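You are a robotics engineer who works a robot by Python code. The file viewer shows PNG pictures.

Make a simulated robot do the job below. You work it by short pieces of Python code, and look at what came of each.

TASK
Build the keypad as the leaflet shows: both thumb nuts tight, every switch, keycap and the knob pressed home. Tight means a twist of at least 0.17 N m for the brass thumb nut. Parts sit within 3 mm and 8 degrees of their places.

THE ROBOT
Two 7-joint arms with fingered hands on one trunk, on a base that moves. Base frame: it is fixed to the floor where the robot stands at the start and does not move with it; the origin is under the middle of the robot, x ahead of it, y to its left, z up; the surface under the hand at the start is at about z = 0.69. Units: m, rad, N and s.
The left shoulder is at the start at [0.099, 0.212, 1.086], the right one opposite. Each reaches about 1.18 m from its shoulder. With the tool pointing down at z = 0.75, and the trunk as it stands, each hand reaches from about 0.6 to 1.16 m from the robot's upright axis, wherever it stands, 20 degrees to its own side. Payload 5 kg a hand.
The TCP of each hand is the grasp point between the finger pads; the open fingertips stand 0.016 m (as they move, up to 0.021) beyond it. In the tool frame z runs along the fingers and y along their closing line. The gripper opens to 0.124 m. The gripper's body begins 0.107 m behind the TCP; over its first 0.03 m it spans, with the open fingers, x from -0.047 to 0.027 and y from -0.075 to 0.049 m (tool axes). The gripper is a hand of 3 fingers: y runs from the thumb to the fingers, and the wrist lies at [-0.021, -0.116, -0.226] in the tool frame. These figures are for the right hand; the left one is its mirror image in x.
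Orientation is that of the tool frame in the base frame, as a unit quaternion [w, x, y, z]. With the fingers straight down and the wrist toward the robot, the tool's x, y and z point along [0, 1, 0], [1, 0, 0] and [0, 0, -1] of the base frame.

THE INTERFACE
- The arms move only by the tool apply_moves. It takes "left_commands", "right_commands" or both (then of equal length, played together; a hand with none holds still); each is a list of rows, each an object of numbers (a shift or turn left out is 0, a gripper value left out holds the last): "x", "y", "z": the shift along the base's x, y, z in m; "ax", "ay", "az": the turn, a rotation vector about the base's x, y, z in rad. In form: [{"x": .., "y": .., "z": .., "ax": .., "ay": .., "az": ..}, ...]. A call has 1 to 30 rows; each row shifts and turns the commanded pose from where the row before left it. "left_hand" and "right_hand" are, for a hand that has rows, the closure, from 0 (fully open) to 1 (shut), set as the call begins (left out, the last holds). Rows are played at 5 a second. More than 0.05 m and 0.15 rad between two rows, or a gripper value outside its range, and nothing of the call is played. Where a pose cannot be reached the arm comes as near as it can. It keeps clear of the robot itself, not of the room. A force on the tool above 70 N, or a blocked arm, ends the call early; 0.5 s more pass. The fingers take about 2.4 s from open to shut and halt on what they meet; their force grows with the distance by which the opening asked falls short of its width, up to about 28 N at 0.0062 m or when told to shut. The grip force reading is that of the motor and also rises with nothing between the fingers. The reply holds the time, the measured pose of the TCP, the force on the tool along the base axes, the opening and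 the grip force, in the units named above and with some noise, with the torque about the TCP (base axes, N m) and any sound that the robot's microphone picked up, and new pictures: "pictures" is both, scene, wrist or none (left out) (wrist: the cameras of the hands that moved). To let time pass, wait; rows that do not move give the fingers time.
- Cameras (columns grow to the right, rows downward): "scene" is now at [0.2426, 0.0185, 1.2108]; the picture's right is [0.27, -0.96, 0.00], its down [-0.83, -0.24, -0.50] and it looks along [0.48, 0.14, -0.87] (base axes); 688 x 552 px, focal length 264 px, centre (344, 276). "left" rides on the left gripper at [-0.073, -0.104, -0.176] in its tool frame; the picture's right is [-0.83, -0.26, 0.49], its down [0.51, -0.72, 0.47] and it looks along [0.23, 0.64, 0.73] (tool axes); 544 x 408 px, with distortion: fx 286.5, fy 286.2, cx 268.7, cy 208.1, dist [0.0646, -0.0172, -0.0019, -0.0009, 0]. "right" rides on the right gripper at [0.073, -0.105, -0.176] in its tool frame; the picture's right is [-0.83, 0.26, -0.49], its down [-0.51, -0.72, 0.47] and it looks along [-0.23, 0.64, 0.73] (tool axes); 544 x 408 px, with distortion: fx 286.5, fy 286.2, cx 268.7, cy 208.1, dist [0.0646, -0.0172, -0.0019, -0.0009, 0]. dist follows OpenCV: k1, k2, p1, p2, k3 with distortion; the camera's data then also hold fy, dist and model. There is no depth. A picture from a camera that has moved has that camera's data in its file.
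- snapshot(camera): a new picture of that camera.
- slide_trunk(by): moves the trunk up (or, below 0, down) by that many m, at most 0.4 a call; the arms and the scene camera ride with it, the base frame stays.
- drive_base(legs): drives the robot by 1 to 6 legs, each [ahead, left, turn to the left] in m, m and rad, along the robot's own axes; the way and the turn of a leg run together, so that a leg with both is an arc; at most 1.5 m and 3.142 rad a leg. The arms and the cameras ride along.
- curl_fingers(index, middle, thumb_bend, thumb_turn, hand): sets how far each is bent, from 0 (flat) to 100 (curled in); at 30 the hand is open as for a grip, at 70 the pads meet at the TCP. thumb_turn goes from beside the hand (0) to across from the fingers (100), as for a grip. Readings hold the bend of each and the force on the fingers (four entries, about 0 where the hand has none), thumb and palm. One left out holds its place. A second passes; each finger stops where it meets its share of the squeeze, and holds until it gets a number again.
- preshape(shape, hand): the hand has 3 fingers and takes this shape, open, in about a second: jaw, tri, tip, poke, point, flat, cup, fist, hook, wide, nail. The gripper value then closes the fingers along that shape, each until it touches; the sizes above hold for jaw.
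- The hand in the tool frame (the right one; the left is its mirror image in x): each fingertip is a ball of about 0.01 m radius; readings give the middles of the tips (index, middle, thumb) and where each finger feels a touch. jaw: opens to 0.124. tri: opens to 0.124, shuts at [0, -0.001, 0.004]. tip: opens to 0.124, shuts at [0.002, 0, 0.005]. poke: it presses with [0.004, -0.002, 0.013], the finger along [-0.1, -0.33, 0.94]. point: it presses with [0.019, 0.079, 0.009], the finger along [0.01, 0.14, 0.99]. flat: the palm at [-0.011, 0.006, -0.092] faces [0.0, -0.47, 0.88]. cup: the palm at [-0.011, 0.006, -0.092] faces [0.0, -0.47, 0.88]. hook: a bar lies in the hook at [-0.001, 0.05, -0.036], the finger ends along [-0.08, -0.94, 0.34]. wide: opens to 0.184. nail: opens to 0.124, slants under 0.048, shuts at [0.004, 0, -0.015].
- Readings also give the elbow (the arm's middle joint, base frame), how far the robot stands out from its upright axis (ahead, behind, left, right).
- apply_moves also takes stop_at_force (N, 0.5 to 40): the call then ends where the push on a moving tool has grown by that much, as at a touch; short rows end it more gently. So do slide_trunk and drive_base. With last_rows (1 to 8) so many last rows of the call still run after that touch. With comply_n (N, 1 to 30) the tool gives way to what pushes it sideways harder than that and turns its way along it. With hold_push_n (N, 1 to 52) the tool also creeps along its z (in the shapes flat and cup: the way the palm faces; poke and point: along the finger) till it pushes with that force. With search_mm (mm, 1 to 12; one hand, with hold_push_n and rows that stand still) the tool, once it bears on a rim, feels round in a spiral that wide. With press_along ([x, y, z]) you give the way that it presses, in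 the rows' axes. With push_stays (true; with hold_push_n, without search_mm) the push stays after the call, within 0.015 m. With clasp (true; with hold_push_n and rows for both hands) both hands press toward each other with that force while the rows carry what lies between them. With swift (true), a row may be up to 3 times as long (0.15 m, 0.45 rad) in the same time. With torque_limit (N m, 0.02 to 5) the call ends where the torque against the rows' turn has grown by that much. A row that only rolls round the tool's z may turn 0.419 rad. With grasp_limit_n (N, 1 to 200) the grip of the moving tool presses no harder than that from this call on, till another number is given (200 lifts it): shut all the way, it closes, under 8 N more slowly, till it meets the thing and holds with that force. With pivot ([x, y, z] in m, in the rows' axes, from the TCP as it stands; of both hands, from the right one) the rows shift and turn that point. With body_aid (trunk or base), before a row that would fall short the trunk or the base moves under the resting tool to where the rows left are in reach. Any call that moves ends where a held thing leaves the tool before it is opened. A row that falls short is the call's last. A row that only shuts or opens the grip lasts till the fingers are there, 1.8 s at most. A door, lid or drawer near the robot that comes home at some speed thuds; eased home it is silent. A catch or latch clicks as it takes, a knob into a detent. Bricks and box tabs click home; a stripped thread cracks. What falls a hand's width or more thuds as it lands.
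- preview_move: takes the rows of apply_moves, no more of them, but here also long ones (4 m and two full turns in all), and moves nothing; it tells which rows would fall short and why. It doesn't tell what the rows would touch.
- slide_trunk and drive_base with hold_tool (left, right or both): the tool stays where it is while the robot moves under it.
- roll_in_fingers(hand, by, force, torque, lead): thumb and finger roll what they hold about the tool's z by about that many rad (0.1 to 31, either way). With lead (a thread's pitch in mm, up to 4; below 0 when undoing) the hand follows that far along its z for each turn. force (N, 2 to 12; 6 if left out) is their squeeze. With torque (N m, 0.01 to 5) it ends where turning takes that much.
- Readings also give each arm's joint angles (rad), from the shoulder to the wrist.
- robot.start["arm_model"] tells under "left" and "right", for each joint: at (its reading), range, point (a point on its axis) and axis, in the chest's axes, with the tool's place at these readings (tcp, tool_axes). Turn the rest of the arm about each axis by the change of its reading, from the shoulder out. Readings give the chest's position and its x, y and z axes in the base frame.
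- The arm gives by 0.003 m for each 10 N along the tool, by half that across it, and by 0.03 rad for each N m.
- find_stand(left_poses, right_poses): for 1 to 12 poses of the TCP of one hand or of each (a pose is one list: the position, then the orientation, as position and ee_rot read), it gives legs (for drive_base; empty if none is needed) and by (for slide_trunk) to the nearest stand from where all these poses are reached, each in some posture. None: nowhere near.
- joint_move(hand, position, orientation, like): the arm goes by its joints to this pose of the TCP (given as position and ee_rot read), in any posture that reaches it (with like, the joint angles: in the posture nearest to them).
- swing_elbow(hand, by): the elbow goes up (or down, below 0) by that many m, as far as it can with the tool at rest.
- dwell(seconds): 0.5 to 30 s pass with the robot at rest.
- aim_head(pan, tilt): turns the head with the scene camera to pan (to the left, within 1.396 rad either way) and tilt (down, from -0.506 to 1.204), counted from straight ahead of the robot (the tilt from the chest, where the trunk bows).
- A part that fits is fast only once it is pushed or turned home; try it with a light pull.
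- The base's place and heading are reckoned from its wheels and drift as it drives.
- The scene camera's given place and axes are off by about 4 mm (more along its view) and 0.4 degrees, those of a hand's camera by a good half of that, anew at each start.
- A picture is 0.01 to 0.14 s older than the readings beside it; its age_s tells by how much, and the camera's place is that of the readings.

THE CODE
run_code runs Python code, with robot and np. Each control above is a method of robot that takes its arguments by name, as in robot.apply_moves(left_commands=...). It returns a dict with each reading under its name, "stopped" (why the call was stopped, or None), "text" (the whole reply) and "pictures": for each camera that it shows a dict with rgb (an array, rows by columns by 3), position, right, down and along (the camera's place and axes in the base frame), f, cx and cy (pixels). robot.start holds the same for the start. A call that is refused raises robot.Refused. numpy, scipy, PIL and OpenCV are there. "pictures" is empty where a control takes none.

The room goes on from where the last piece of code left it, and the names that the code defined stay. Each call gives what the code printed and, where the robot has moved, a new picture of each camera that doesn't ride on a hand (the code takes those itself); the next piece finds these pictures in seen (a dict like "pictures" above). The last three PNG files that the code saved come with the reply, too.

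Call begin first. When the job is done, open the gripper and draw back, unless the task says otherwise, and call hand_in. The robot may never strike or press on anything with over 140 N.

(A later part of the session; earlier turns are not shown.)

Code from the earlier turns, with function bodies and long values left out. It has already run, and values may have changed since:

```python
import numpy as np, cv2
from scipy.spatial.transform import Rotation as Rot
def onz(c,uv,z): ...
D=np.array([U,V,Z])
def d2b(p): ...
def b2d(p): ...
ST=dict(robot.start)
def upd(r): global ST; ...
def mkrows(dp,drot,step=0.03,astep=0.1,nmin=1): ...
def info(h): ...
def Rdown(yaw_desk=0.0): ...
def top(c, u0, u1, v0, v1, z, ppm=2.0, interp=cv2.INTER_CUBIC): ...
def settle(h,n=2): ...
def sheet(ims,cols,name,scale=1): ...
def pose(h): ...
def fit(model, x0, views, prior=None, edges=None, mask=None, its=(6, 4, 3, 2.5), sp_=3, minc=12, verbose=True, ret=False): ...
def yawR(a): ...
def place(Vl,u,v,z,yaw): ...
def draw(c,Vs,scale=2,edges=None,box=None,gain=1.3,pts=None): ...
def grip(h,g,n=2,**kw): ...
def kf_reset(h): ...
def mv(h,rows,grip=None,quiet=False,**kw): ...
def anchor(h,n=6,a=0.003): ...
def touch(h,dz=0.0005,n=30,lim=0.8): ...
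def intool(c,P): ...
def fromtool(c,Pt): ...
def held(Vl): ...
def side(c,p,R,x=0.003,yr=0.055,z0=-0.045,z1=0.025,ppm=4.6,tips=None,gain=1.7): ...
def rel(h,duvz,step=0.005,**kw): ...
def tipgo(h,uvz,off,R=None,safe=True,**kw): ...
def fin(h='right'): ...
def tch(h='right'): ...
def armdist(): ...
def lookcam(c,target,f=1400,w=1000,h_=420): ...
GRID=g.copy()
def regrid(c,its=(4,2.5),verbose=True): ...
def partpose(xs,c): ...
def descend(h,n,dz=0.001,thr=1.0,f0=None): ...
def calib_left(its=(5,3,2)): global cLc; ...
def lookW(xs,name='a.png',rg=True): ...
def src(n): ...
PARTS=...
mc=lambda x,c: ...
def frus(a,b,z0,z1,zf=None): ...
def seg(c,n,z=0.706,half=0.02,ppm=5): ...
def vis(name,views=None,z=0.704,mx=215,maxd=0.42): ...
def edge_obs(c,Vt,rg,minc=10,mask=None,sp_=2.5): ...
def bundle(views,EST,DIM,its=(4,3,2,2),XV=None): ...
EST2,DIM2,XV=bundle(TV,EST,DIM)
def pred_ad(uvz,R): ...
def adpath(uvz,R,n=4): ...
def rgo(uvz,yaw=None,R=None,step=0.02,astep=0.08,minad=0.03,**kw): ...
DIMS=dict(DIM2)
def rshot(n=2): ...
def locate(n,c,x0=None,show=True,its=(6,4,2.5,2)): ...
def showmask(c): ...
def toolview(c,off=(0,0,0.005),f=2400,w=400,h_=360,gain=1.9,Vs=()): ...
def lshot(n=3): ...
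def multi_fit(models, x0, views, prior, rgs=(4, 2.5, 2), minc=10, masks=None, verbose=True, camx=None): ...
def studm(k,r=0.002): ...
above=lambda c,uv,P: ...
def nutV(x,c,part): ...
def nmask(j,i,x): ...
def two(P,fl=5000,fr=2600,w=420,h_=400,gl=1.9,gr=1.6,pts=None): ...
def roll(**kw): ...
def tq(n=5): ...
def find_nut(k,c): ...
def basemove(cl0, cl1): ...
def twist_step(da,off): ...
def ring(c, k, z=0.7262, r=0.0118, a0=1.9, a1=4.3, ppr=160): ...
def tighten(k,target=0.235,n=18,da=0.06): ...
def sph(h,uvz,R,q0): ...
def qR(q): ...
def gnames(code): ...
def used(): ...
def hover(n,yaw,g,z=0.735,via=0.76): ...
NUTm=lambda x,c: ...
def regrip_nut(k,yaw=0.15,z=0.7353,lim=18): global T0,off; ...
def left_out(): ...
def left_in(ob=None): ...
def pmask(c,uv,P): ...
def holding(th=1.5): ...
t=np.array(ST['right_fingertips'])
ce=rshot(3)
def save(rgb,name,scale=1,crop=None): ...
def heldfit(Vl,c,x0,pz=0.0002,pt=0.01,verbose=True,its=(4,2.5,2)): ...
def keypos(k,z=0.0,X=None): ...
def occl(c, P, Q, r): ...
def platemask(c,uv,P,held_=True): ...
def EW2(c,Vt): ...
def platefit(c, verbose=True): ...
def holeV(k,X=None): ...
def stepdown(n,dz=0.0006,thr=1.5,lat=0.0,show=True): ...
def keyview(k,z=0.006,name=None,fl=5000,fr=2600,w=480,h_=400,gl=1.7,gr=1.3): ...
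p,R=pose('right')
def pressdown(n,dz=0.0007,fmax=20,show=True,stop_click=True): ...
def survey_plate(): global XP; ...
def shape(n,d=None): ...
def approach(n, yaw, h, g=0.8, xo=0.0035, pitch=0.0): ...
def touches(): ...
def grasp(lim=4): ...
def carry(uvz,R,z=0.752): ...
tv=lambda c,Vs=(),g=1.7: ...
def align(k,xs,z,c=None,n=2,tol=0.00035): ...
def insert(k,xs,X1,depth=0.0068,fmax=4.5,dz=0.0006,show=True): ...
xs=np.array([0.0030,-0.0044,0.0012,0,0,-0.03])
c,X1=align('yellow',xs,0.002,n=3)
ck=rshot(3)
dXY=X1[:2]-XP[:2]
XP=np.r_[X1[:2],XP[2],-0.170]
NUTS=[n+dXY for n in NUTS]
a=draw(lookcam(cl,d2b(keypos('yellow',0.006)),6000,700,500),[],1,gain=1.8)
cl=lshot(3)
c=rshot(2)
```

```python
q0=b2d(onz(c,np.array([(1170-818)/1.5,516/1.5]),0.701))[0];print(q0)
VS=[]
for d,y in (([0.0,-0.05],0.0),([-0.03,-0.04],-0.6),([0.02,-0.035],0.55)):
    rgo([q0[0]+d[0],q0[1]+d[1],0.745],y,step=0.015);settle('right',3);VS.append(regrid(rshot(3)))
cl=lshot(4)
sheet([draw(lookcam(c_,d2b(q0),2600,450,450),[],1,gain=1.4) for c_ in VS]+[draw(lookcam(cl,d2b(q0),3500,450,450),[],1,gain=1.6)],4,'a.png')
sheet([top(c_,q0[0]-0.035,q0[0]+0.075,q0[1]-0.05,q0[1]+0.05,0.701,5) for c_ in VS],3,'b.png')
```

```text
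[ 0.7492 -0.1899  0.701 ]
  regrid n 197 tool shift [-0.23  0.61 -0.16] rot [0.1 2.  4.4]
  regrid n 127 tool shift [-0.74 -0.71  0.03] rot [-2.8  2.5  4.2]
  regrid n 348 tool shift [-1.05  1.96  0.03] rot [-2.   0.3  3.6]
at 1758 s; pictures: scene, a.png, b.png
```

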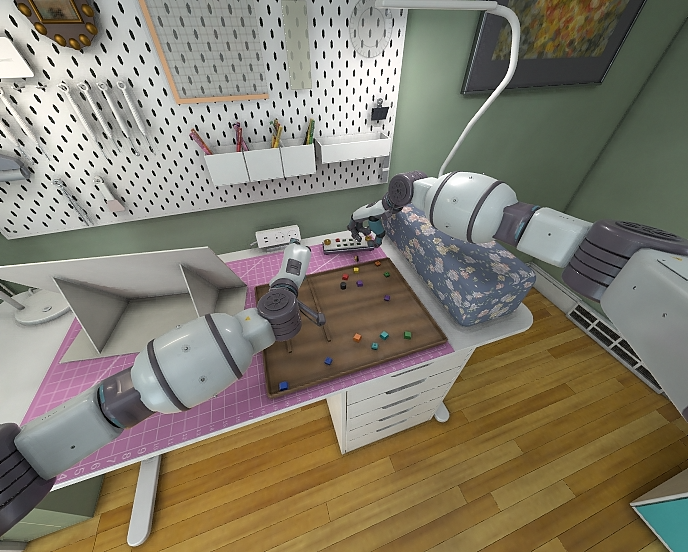

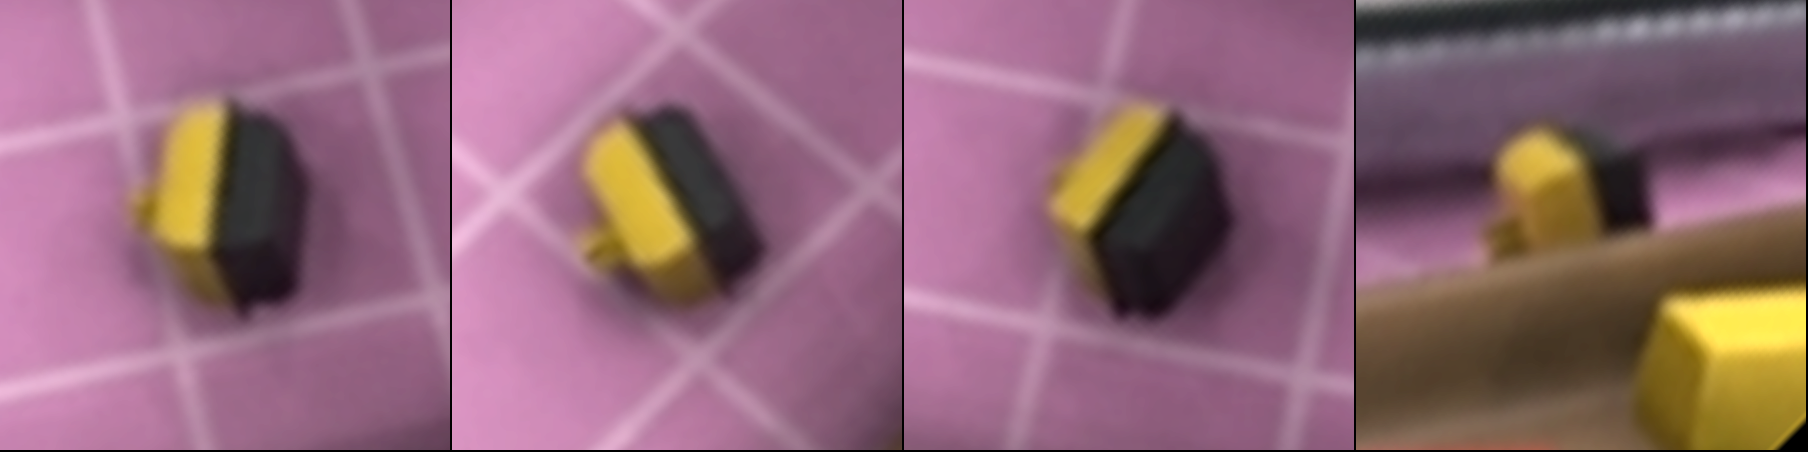

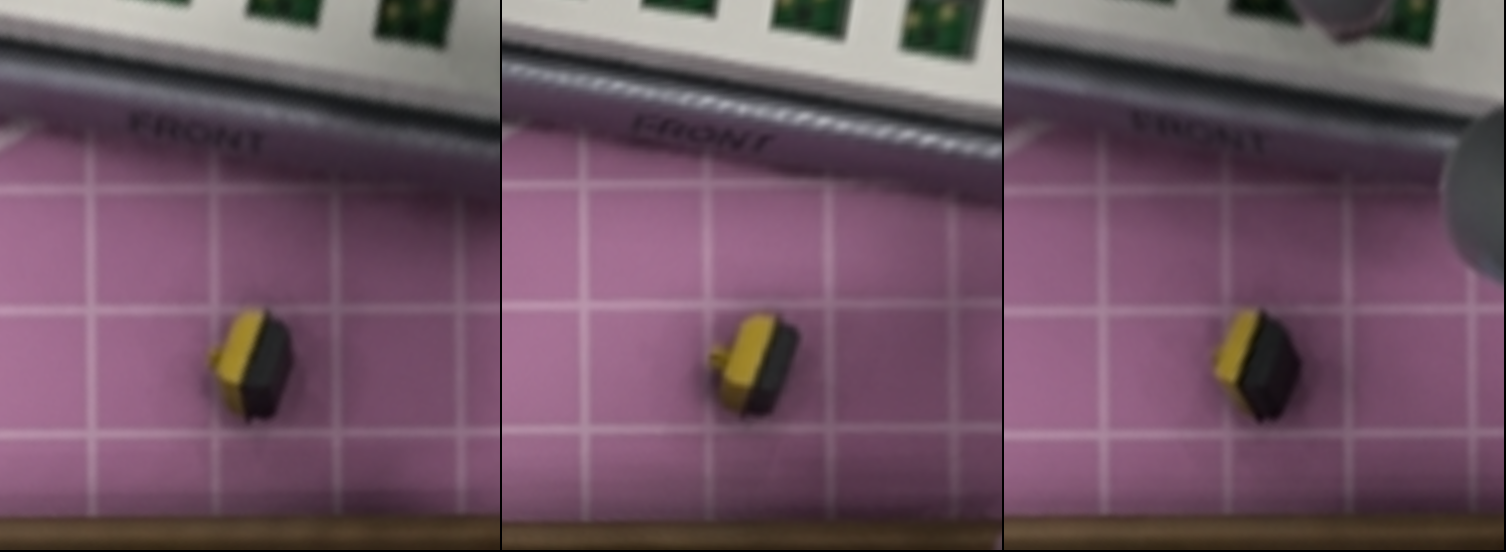

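```python
def sq(a,z): return np.c_[np.array([[1,1],[1,-1],[-1,-1],[-1,1]])*a/2,np.full(4,z)]
SWA=np.vstack([sq(0.0120,0),sq(0.0138,0.0025),sq(0.0156,0.005),sq(0.0156,0.0058),sq(0.0146,0.0085),sq(0.0122,0.0117)])
def lie(x,Vl=None):
    # x: u,v,z of the point 6 mm over the foot, azimuth of the stem, angle of the stem from upright
    Vl=SWA if Vl is None else Vl
    return d2b(Rot.from_euler('YZ',[0,0]).apply((Vl-[0,0,0.006]))@(yawR(x[3])@Rot.from_rotvec([0,x[4],0]).as_matrix()).T+x[:3])
xL=fit(lambda x,c:lie(x),[0.748,-0.191,0.701,1.266,1.83],VS,prior=[0.01,0.01,0.003,0.3,0.3],mask=pmask,its=(6,4,2.5,2),sp_=1.5)
STM=np.vstack([sq(0.0038,0.0117),sq(0.0038,0.0157)])
print(b2d(lie(xL)).round(4)[[0,1,2,3,8,9,10,11,20,21,22,23]])
sheet([draw(lookcam(c_,d2b(q0),2600,450,450),[lie(xL),lie(xL,STM)],1,gain=1.4) for c_ in VS],4,'a.png')
```

```text
fit n 86 med|e| 0.47 inl 0.74 [ 0.7532 -0.1916  0.6953  1.4909  1.4696]
[[ 0.7467 -0.1965  0.6887]
 [ 0.7587 -0.1974  0.6887]
 [ 0.7586 -0.1986  0.7006]
 [ 0.7466 -0.1977  0.7006]
 [ 0.7454 -0.1912  0.6874]
 [ 0.7609 -0.1924  0.6874]
 [ 0.7608 -0.194   0.7029]
 [ 0.7452 -0.1927  0.7029]
 [ 0.7476 -0.1848  0.6898]
 [ 0.7597 -0.1858  0.6898]
 [ 0.7596 -0.187   0.7019]
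 [ 0.7475 -0.1861  0.7019]]
at 1758 s; pictures: a.png
```

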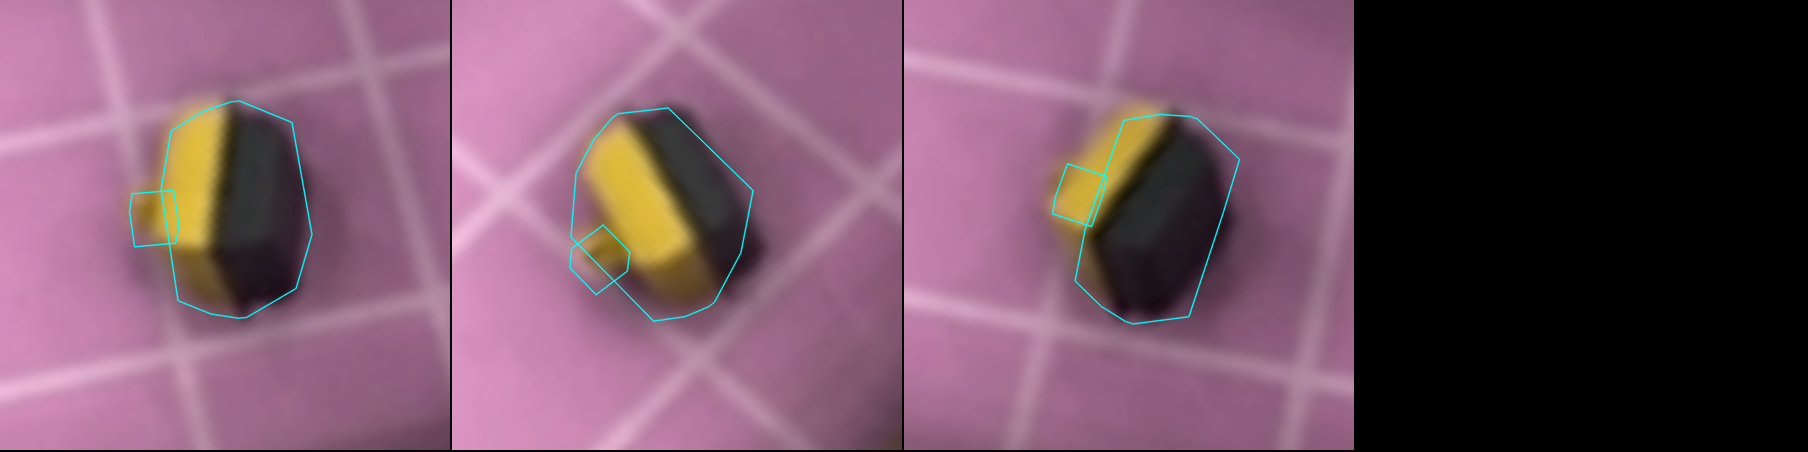

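```python
ZM=0.6937
def lie2(x,Vl=None):
    y=np.array([x[0],x[1],0,x[2],x[3]]);y[2]=ZM-lie(y)[:,2].min();return lie(y,Vl)
xL=fit(lambda x,c:lie2(x),[0.7495,-0.1915,1.25,1.85],VS,prior=[0.01,0.01,0.1,0.1],mask=pmask,its=(3,2.5,2),sp_=1.5)
print(b2d(lie2(xL)).round(4)[[0,1,2,3,8,9,10,11,20,21,22,23]],b2d(lie2(xL,STM)).round(4))
sheet([draw(lookcam(c_,d2b(q0),2600,450,450),[lie2(xL),lie2(xL,STM)],1,gain=1.4) for c_ in VS],4,'a.png')
```

```text
fit n 93 med|e| 0.32 inl 0.88 [ 0.7502 -0.1908  1.2095  1.7539]
[[ 0.7422 -0.1953  0.6965]
 [ 0.7534 -0.1995  0.6965]
 [ 0.7542 -0.1975  0.7083]
 [ 0.7429 -0.1932  0.7083]
 [ 0.7421 -0.1903  0.6938]
 [ 0.7567 -0.1958  0.6938]
 [ 0.7577 -0.1932  0.7092]
 [ 0.7431 -0.1877  0.7092]
 [ 0.7461 -0.1845  0.6943]
 [ 0.7575 -0.1888  0.6943]
 [ 0.7583 -0.1867  0.7063]
 [ 0.7469 -0.1824  0.7063]] [[ 0.7503 -0.1852  0.6984]
 [ 0.7539 -0.1866  0.6984]
 [ 0.7541 -0.1859  0.7022]
 [ 0.7506 -0.1846  0.7022]
 [ 0.7517 -0.1816  0.6977]
 [ 0.7553 -0.1829  0.6977]
 [ 0.7555 -0.1823  0.7014]
 [ 0.752  -0.1809  0.7014]]
at 1758 s; pictures: a.png
```

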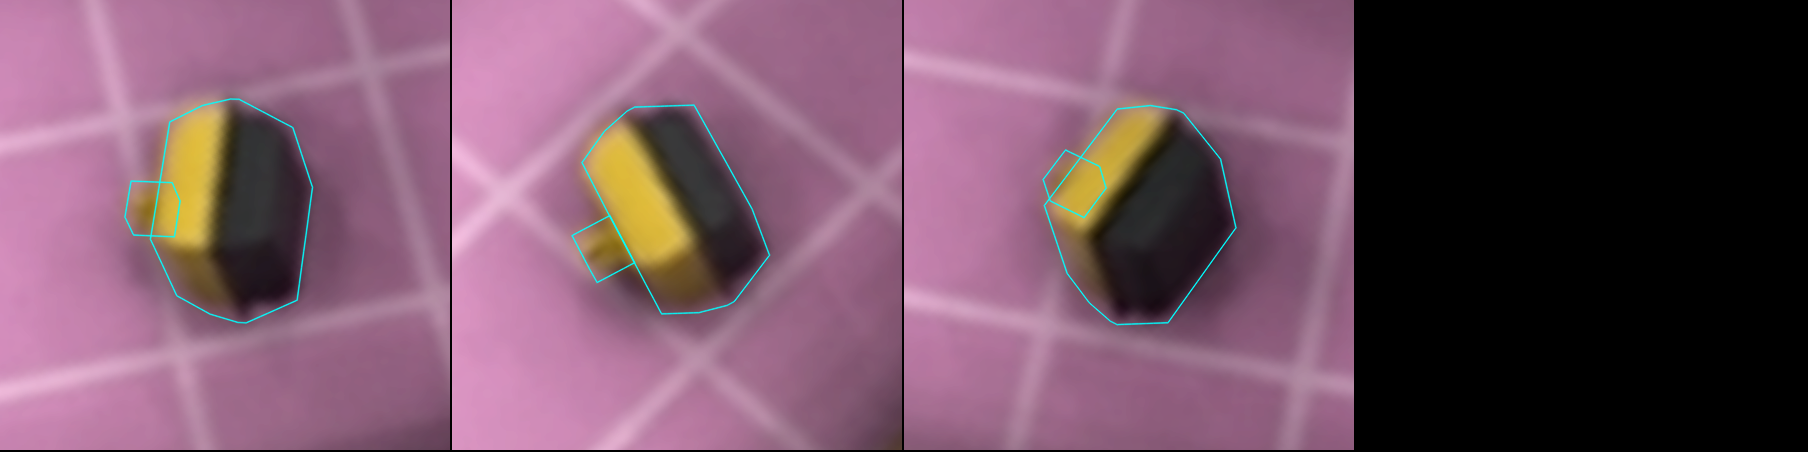

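```python
sd=np.array([np.cos(xL[2]),np.sin(xL[2]),0]);C=np.array([0.7526,-0.1846,0.7063]);yw=xL[2]-np.pi/2
rgo([*(C+0.016*sd)[:2],0.75],yw,step=0.015,minad=0.02)
upd(robot.preshape(shape='poke',hand='right'));settle('right',2);bc=np.array([0.005,0.001,0.004]);print(ST['right_fingertips'])
tipgo('right',C+0.016*sd+[0,0,0.012],bc,step=0.008);anchor('right',2,0.002);settle('right',3)
c=rshot(2);cg=regrid(c);sh=b2d(cg['tool'][0]-c['tool'][0])*[1,1,0]
tipgo('right',C+0.0145*sd-sh+[0,0,0.003],bc,step=0.003);descend('right',3,0.001,0.4);settle('right',2)
def pv(): 
    c=rshot(2);cl=lshot(2);return [draw(lookcam(c,d2b(C-0.006*sd),1800,400,360),[],1,gain=1.4),draw(lookcam(cl,d2b(C-0.006*sd),2800,400,360),[],1,gain=1.6)]
ims=pv()
def path(segs,step=0.0012):
    rows=[]
    for s,z in segs: rows+=mkrows(d2b(-s*sd+[0,0,z]),np.zeros(3),step)
    return rows+[dict(x=0)]*2
mv('right',path([(0.0053,0),(0.005,0.0024)]));fin();ims+=pv();sheet(ims,4,'a.png')
```

```text
[[0.0045, 0.0008, 0.0035], [-0.0123, -0.0035, -0.0574], [0.0086, -0.0044, -0.0489]]
  regrid n 164 tool shift [-0.36  0.17  0.21] rot [3.5 2.1 4.8]
[([0.0, 0.0, 0.0], -1.0), ([0.0, 0.0, 0.1], -0.4), ([0.0, 0.0, 0.1], 0.2)]
  gap 0.0002 ff [0.1, 0.0, 0.1, 0.1, 0.0, 0.0] tips [[4.5, 0.8, 3.5], [8.6, -4.4, -48.9]] z 0.7122 F [-0.1, -1.1, -0.1] grip 0.1 t 1771.6
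at 1772 s; pictures: scene, a.png
```

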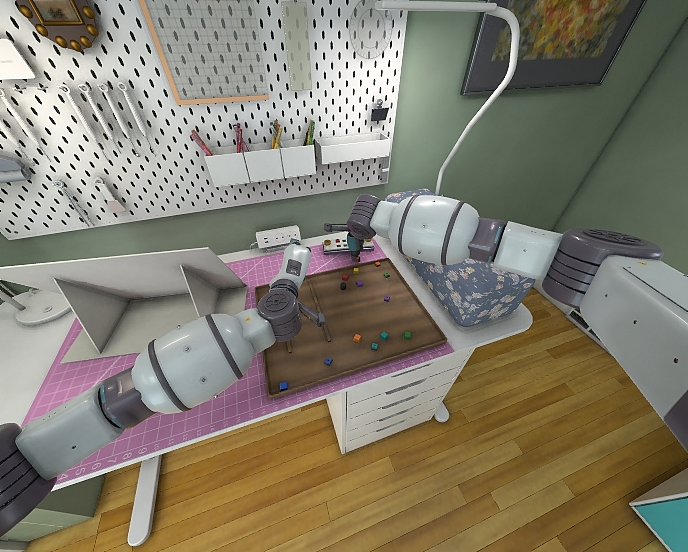

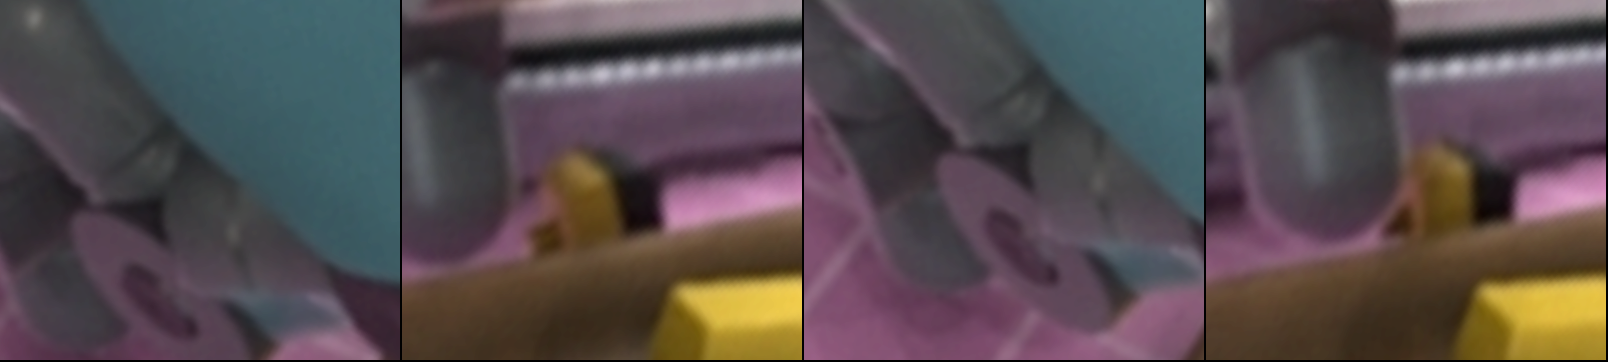

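```python
ims=[]
for s,z in ((0.004,0.002),(0.004,0.0015),(0.004,0.0005)):
    mv('right',path([(s,z)]));cl=lshot(2);ims.append(draw(lookcam(cl,d2b(C-0.012*sd),2800,400,360),[],1,gain=1.6))
sheet(ims,4,'a.png')
```

```text
at 1776 s; pictures: scene, a.png
```

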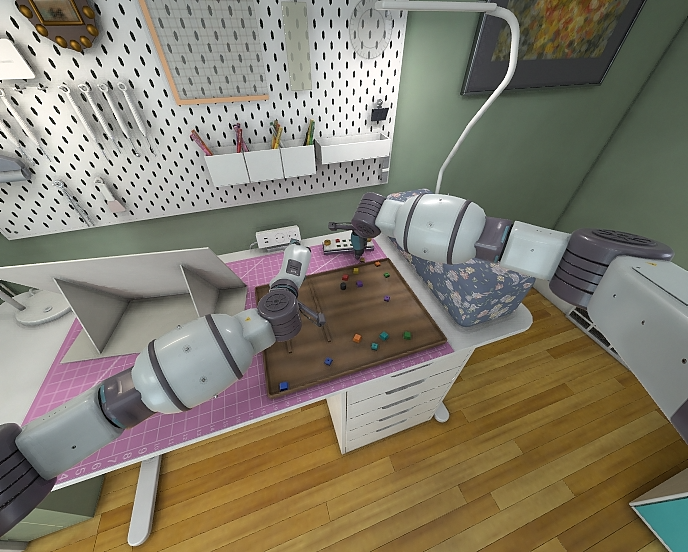

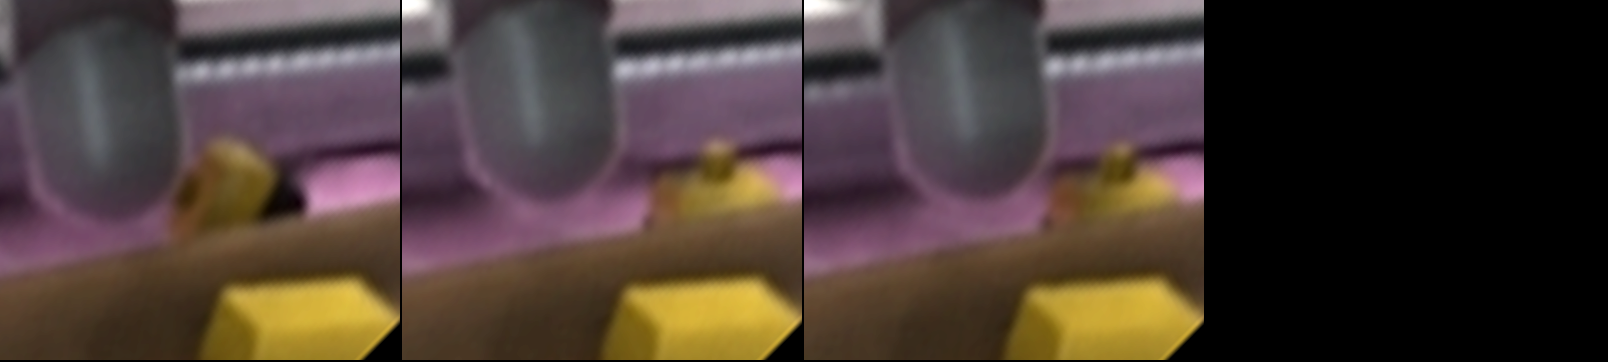

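```python
rel('right',[0,0.003,0.04],0.008);upd(robot.preshape(shape='nail',hand='right'));grip('right',0.8,2)
SWV=np.vstack([sq(0.0150,0.0058),sq(0.0144,0.008),sq(0.0122,0.0117)])
def locate(n,c,x0=None,show=True,its=(6,4,2.5,2),zf=None,Vl=None):
    zf=ZOF.get(n,DIMS['zf']) if zf is None else zf
    x0=np.array(EST2[n] if x0 is None else x0,float);Vl=shape(n,DIMS) if Vl is None else Vl;m=lambda x,c:place(Vl,x[0],x[1],zf,x[2])
    x=fit(m,x0,[c],prior=[0.01,0.01,0.3 if n[1]=='_' else 1e-4],mask=pmask,its=its,minc=10,sp_=1.5)
    im=draw(lookcam(c,d2b([x[0],x[1],zf+0.0075]),1800,400,300),[m(x,c)],1,gain=1.6);return x,im
ZOF={'s_yellow':ZM}
rgo([0.745,-0.235,0.73],-0.36,step=0.012);settle('right',3);c=rshot(3)
PARTS['s_yellow']=(0.744,-0.209);e=seg(c,'s_yellow',z=ZM+0.009);print(e)
x,im=locate('s_yellow',c,[e[0],e[1],e[2]],Vl=SWA);EST2['s_yellow']=x
ims=[im]
tipgo('right',[x[0],x[1],ZM+0.021],[0.003,-0.001,-0.0053],R=Rdown(x[2]),step=0.006);settle('right',3)
c=rshot(3);x,im=locate('s_yellow',c,x,Vl=SWA);ims.append(im)
for g in (0.9,0.94,0.97,1.0):
    grip('right',g,6,grasp_limit_n=4);print(g,ST['right_finger_gap'],(np.array(ST['right_fingertips'])[[0,2]]*1000).round(1).tolist(),ST['right_finger forces'],touches())
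c=rshot(3);x3,im=locate('s_yellow',c,x,Vl=SWA);ims.append(im);sheet(ims,3,'a.png')
```

```text
(0.7420827056884766, -0.20771689147949218, np.float64(-0.4383365747454624), 14.951390075683594, 15.94173583984375)
fit n 46 med|e| 0.18 inl 0.83 [ 0.7423 -0.2078 -0.4167]
fit n 25 med|e| 0.11 inl 0.92 [ 0.7419 -0.2099 -0.4792]
0.9 0.0134 [[4.7, 15.5, -15.6], [2.8, -17.2, -17.0]] [0.1, 0.0, 0.0, 0.0, 0.1, 0.1] [None, None, None]
0.94 0.007 [[5.7, 13.6, -14.7], [3.0, -14.8, -16.5]] [0.0, 0.0, 0.0, 0.1, 0.0, 0.0] [None, None, None]
0.97 0.0036 [[6.2, 12.0, -13.9], [3.1, -12.6, -15.6]] [0.0, 0.0, 0.0, 0.0, 0.0, 0.0] [None, None, None]
1.0 0.0002 [[5.5, 6.6, -14.1], [2.9, -9.4, -17.4]] [0.0, 0.0, 0.0, 0.0, 0.0, 0.1] [None, None, None]
fit n 16 med|e| 0.03 inl 1.00 [ 0.7441 -0.211  -0.4481]
at 1792 s; pictures: scene, a.png
```

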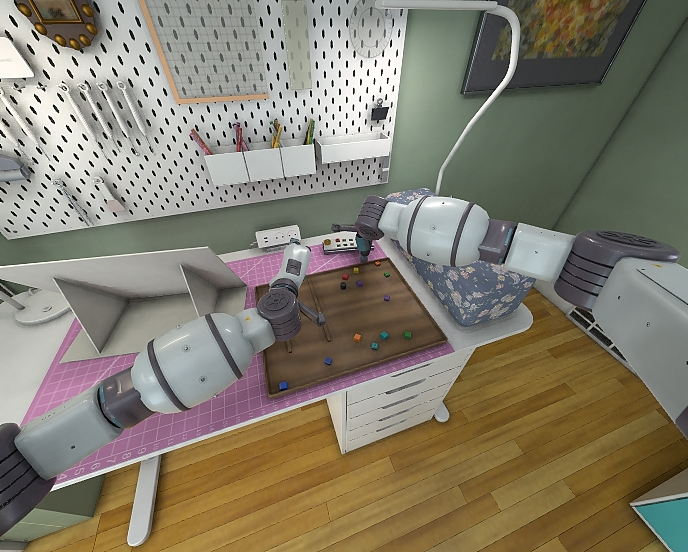

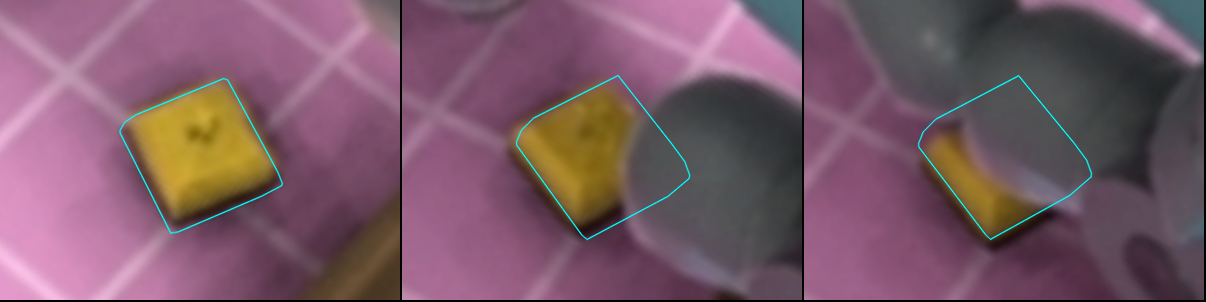

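```python
FEAT=dict(yellow=lambda R,G,B:np.minimum(R,G)-B,red=lambda R,G,B:R-np.maximum(G,B),teal=lambda R,G,B:np.minimum(G,B)-R,green=lambda R,G,B:G-np.maximum(R,B),
  blue=lambda R,G,B:B-np.maximum(R,G),purple=lambda R,G,B:B-0.7*R-0.3*G,orange=lambda R,G,B:R-0.5*G-B)
def colc(c,col):
    f=FEAT[col](*np.moveaxis(np.asarray(c['rgb']).astype(np.float32),2,0));c2={k:v for k,v in c.items() if k not in ('_f','_fk')}
    c2['rgb']=np.repeat(np.clip(f,0,None)[...,None],3,2);return c2
def locate(n,c,x0=None,its=(6,4,2.5,2),zf=None,Vl=None,verbose=True):
    zf=ZOF.get(n,DIMS['zf']) if zf is None else zf
    x0=np.array(EST2[n] if x0 is None else x0,float);Vl=shape(n,DIMS) if Vl is None else Vl;m=lambda x,c:place(Vl,x[0],x[1],zf,x[2])
    cc_=colc(c,n[2:]) if n[1]=='_' else c
    x=fit(m,x0,[cc_],prior=[0.01,0.01,0.3 if n[1]=='_' else 1e-4],mask=pmask,its=its,minc=14,sp_=1.5,verbose=verbose)
    im=draw(lookcam(c,d2b([x[0],x[1],zf+0.0075]),1800,400,300),[m(x,c)],1,gain=1.6);return x,im
grip('right',0.8,6);ims=[];CS=[]
for d,y in (([0,-0.02,0.0],-0.417),([-0.015,-0.025,0.005],-0.9),([0.02,-0.02,0.005],0.2),([0,0,0],-0.417)):
    tipgo('right',np.array([0.7423,-0.2078,ZM+0.021])+d,[0.003,-0.001,-0.0053],R=Rdown(y),step=0.008,astep=0.07);settle('right',3)
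    c=rshot(3);x,im=locate('s_yellow',c,[0.7423,-0.2078,-0.417]);ims.append(im);CS.append(regrid(c))
sheet(ims,4,'a.png')
msw=lambda x,c:place(np.vstack([sq(x[3],0.0058),sq(x[4],0.008),sq(x[5],x[6])]),x[0],x[1],ZM,x[2])
xx=fit(msw,[0.7423,-0.2078,-0.417,0.015,0.0144,0.0122,0.0117],[colc(c,'yellow') for c in CS],prior=[0.01,0.01,0.2,0.001,0.001,0.001,0.0005],mask=pmask,its=(3,2,2),sp_=1.5,minc=14)
sheet([draw(lookcam(c_,d2b([*xx[:2],0.702]),2600,400,400),[msw(xx,c_)],1,gain=1.4) for c_ in CS],4,'b.png')
```

```text
fit n 45 med|e| 0.31 inl 0.53 [ 0.7432 -0.2092 -0.4377]
  regrid n 119 tool shift [ 0.06 -0.76  0.1 ] rot [-2.1 -0.5  4.4]
fit n 46 med|e| 0.77 inl 0.59 [ 0.7437 -0.2079 -0.3107]
  regrid n 96 tool shift [-0.36 -1.26  0.2 ] rot [-6.8  2.8  4.8]
fit n 50 med|e| 0.77 inl 0.52 [ 0.7427 -0.2104 -0.4367]
  regrid n 220 tool shift [ 0.66  0.75 -0.27] rot [-1.5 -1.6 -1. ]
fit n 25 med|e| 0.06 inl 0.88 [ 0.7415 -0.2091 -0.4581]
  regrid n 139 tool shift [0.05 0.25 0.67] rot [-4.5  1.1  4.1]
fit n 163 med|e| 0.13 inl 1.00 [ 0.7429 -0.2092 -0.4289  0.0137  0.0139  0.0109  0.0115]
at 1805 s; pictures: scene, a.png, b.png
```

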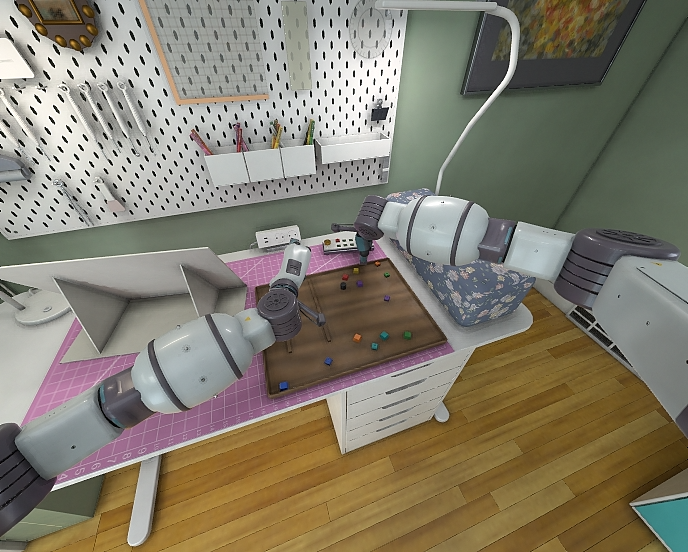

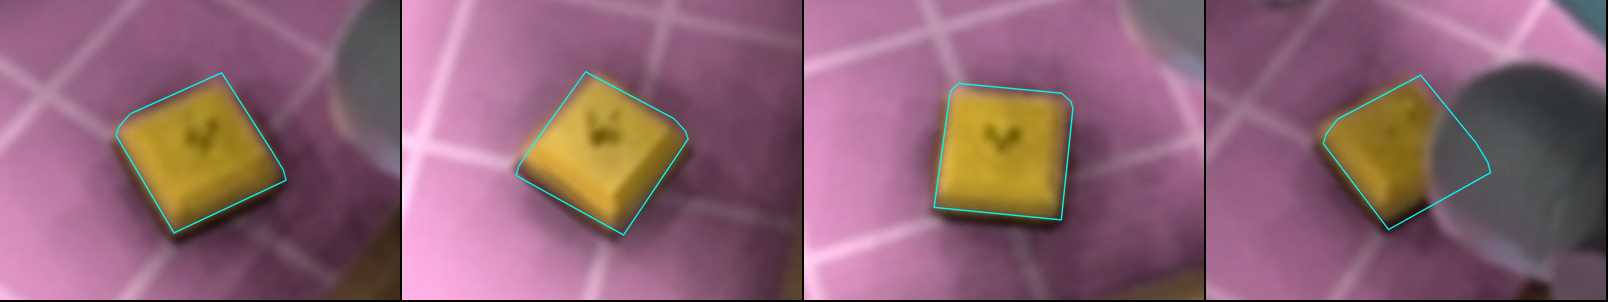

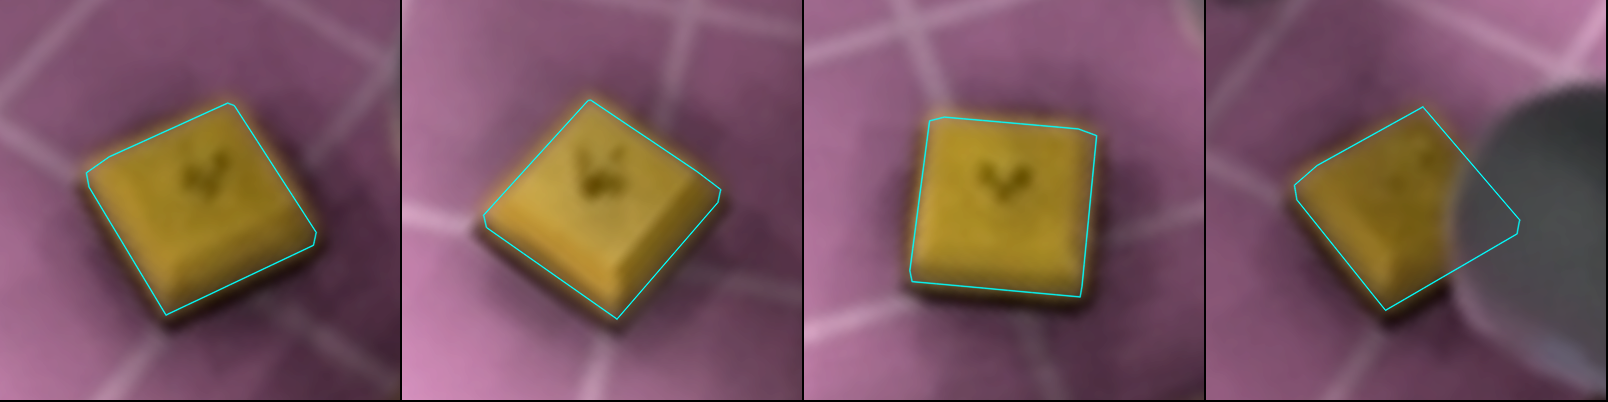

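```python
SWV=np.vstack([sq(0.0139,0.0058),sq(0.0139,0.008),sq(0.0114,0.0116)])
c=rshot(3);x,im=locate('s_yellow',c,xx[:3]);print(x)
ON=np.array([0.003,-0.001,-0.0053])
tipgo('right',[x[0],x[1],ZM+0.0175],ON,R=Rdown(x[2]),step=0.002);settle('right',3)
c=rshot(3);x,im2=locate('s_yellow',c,x);print(intool(c,d2b([x[0],x[1],ZM]))*1000)
grip('right',0.94,6);tipgo('right',[x[0],x[1],ZM+0.014],ON,step=0.002);settle('right',1)
o=touch('right',0.0004,12,0.3);tch();fin();c0=rshot(3)
grip('right',1.0,8,grasp_limit_n=4);fin();tch();c1=rshot(3)
tv=lambda c,Vs=(),g=1.7:toolview(c,(0.0035,-0.001,-0.002),f=2600,w=400,h_=400,Vs=Vs,gain=g)
sheet([im2,tv(c0),tv(c1)],3,'a.png')
```

```text
fit n 24 med|e| 0.10 inl 1.00 [ 0.7422 -0.2088 -0.465 ]
[ 0.7422 -0.2088 -0.465 ]
fit n 25 med|e| 0.10 inl 1.00 [ 0.7426 -0.2097 -0.4394]
[ 2.2109 -0.4715 12.2711]
[(0.7019, 0.1), (0.7015, 0.0), (0.7011, 0.0), (0.7006, 1.3)] [0.  0.  0.1 0.  1.2 0. ]
   ['right_touch: [-, -, [0.0001, -0.0236, -0.0077]]']
  gap 0.0076 ff [0.0, 0.0, 0.1, 0.0, 1.2, 0.0] tips [[5.8, 13.9, -15.7], [3.3, -15.3, -16.2]] z 0.7004 F [-0.3, -0.2, 1.4] grip 0.2 t 1811.9
  gap 0.0 ff [3.6, 0.0, 0.0, 0.0, 3.5, 0.0] tips [[6.6, 7.3, -14.7], [3.5, -10.1, -16.8]] z 0.6999 F [0.8, -0.3, -0.1] grip 4.1 t 1813.8
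   ['right_touch: [[0.003, 0.0012, -0.0083], -, [0.0029, -0.0016, -0.0077]]']
at 1814 s; pictures: scene, a.png
```

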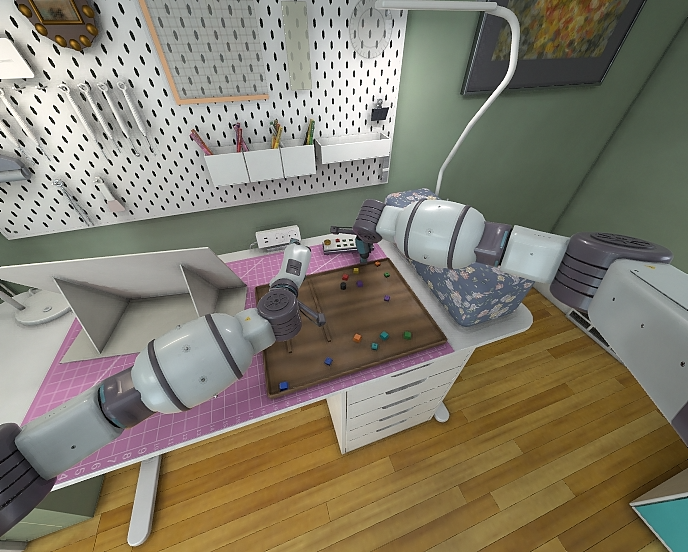

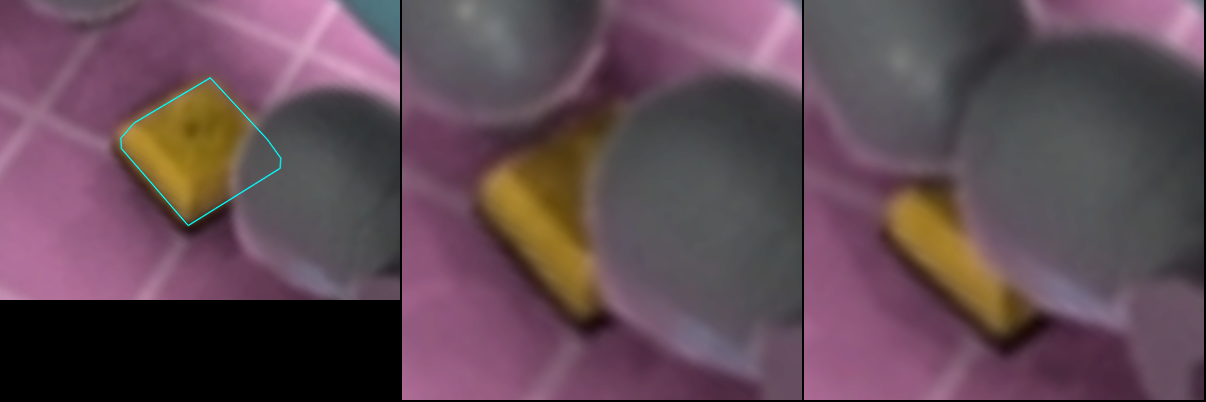

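```python
rel('right',[0,0,0.004],0.0015);settle('right',2);fin();tch();ca=rshot(3)
upd(robot.dwell(seconds=7));mv('right',[dict(x=0.003),dict(x=-0.003)]*3+[dict(z=0)]*3);fin();tch();cb=rshot(3)
upd(robot.dwell(seconds=7));mv('right',[dict(y=0.003),dict(y=-0.003)]*3+[dict(z=0)]*3);fin();tch();cc=rshot(3)
cl=lshot(3);p,R=pose('right')
sheet([tv(c1),tv(ca),tv(cb),tv(cc)],4,'a.png');save(draw(lookcam(cl,p+R@ON,4500,600,450),[],1,gain=1.8),'b.png')
```

```text
gap 0.0 ff [3.7, 0.0, 0.0, 0.0, 3.6, 0.0] tips [[6.6, 7.3, -14.7], [3.5, -10.1, -16.8]] z 0.7049 F [0.4, 0.7, 0.1] grip 4.1 t 1815.3
   ['right_touch: [[0.0027, 0.0001, -0.0081], -, [0.0032, -0.0016, -0.0087]]']
  gap 0.0 ff [3.5, 0.0, 0.0, 0.0, 3.5, 0.0] tips [[6.6, 7.3, -14.7], [3.5, -10.1, -16.8]] z 0.7047 F [0.3, -0.1, 0.8] grip 4.2 t 1824.4
   ['right_touch: [[0.0035, 0.0006, -0.0082], -, [0.0025, -0.0025, -0.0076]]']
  gap 0.0 ff [3.6, 0.0, 0.0, 0.0, 3.5, 0.1] tips [[6.6, 7.3, -14.7], [2.4, -10.4, -16.7]] z 0.7039 F [-0.4, 0.3, 0.5] grip 3.8 t 1833.3
   ['right_touch: [[0.0025, 0.0011, -0.0076], -, [0.0034, -0.0019, -0.0077]]']
at 1833 s; pictures: scene, a.png, b.png
```

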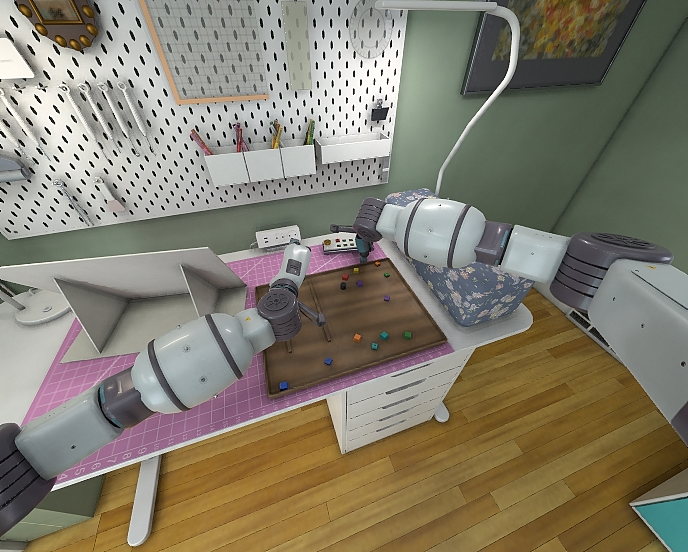

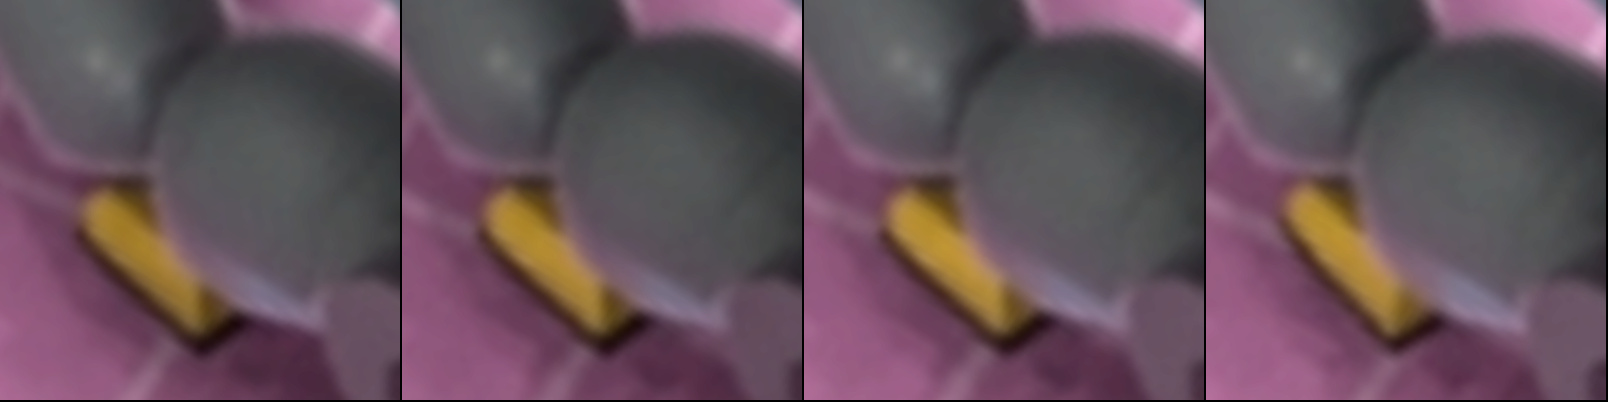

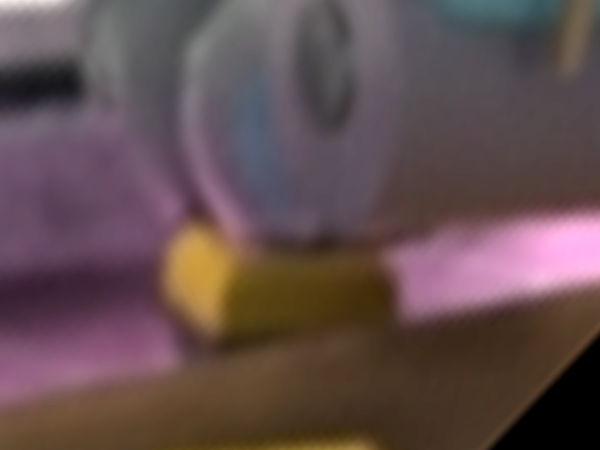

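```python
rel('right',[0,0,0.018],0.005);holding()
rgo([0.755,-0.18,0.723],0.3,step=0.01,astep=0.06,minad=0.02);holding();rgo([0.757,-0.16,0.723],1.0,step=0.01,astep=0.06,minad=0.015);settle('right',3);holding();fin();tch()
cl=lshot(5);p,R=pose('right');t=np.array(ST['right_fingertips']);ce=rshot(3)
sheet([side(cl,p,R,x=0.0035,yr=0.022,z0=-0.022,z1=0.011,ppm=16,tips=t[[0,2]],gain=2.0),tv(ce)],2,'a.png');print((cl['position']-p)@R,armdist())
```

```text
gap 0.0 ff [3.4, 0.0, 0.0, 0.0, 3.4, 0.0] tips [[6.6, 7.3, -14.7], [2.4, -10.4, -16.7]] z 0.7222 F [0.7, -0.7, -0.1] grip 3.7 t 1841.1
   ['right_touch: [[0.0031, 0.001, -0.0083], -, [0.0026, -0.0021, -0.0079]]']
[ 0.3093 -0.0065 -0.0608] 0.094
at 1841 s; pictures: scene, a.png
```

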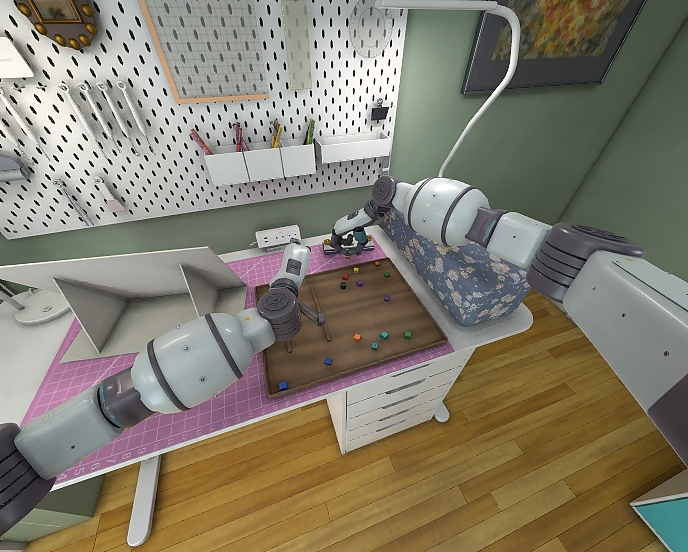

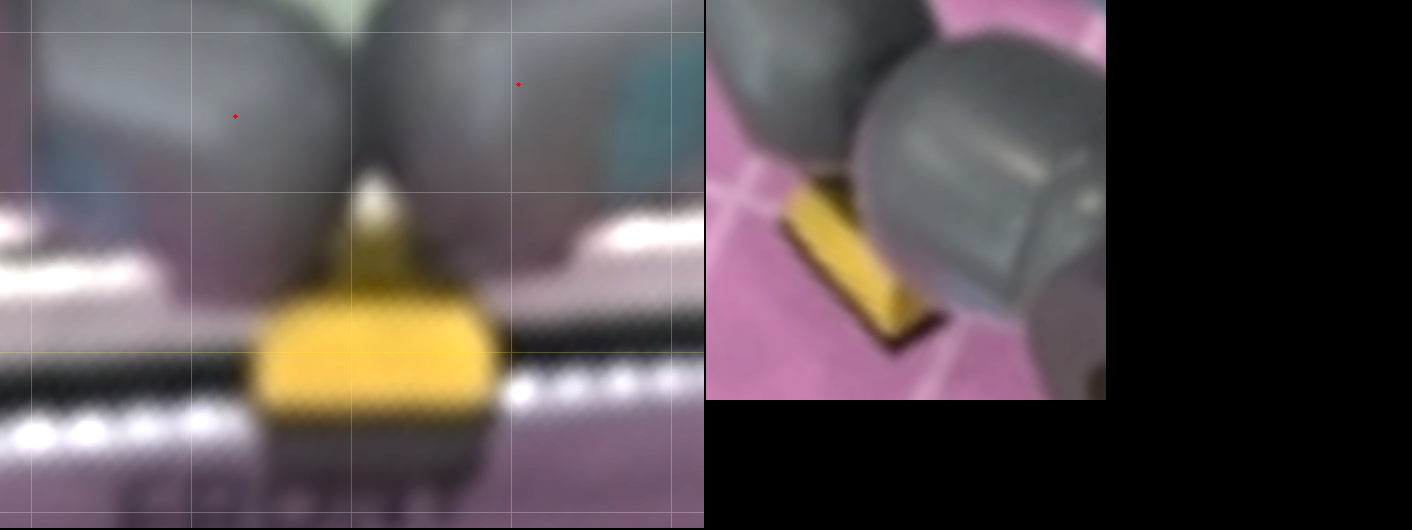

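```python
FLG=np.vstack([sq(0.0156,0.0050),sq(0.0156,0.0058)])
def heldsw(c,col,x0,verbose=True):
    def mk(c_,uv,P):
        Pt=intool(c,P);return pmask(c,uv,P)&(Pt[:,0]>x0[0]+0.002)
    x=fit(held(SWV),x0,[colc(c,col)],prior=[0.002,0.0008,0.00005,0.002,0.002,0.2],mask=mk,its=(3,2,2),sp_=1.0,minc=14,verbose=verbose)
    return x
xs0=np.array([0.003,-0.0014,0.0069,0,0,0]);ims=[]
for c in (c0,c1,cb,cc,ce):
    xs=heldsw(c,'yellow',xs0);ims.append(tv(c,[held(SWV)(xs,c)]))
carry(keypos('yellow'),Rdown(XP[3]+xs[5]),z=0.745)
tipgo('right',keypos('yellow',0.016),xs[:3],R=Rdown(XP[3]+xs[5]),step=0.008,mincl=0.008)
tipgo('right',keypos('yellow',0.005),xs[:3],step=0.004,mincl=0.008);anchor('right',2,0.0015);settle('right',3);holding()
c=rshot(3);xs2=heldsw(c,'yellow',xs);ims.append(tv(c,[held(SWV)(xs2,c)],1.4));cl=lshot(3)
ims.append(draw(lookcam(cl,d2b(keypos('yellow',0.008)),4500,400,400),[],1,gain=1.8));sheet(ims,4,'a.png')
```

```text
fit n 21 med|e| 0.03 inl 1.00 [ 0.0035 -0.0012  0.0069  0.     -0.     -0.0043]
fit n 16 med|e| 0.03 inl 1.00 [ 0.004  -0.0028  0.0069 -0.     -0.     -0.1223]
fit n 16 med|e| 0.04 inl 0.94 [ 0.0041 -0.0018  0.0069 -0.     -0.     -0.1244]
fit n 18 med|e| 0.05 inl 1.00 [ 0.0042 -0.0022  0.0069 -0.     -0.     -0.0578]
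fit n 19 med|e| 0.03 inl 1.00 [ 0.0044 -0.0024  0.0069 -0.     -0.     -0.0315]
fit n 17 med|e| 0.06 inl 1.00 [ 0.0041 -0.0024  0.0069  0.     -0.     -0.163 ]
at 1850 s; pictures: scene, a.png
```

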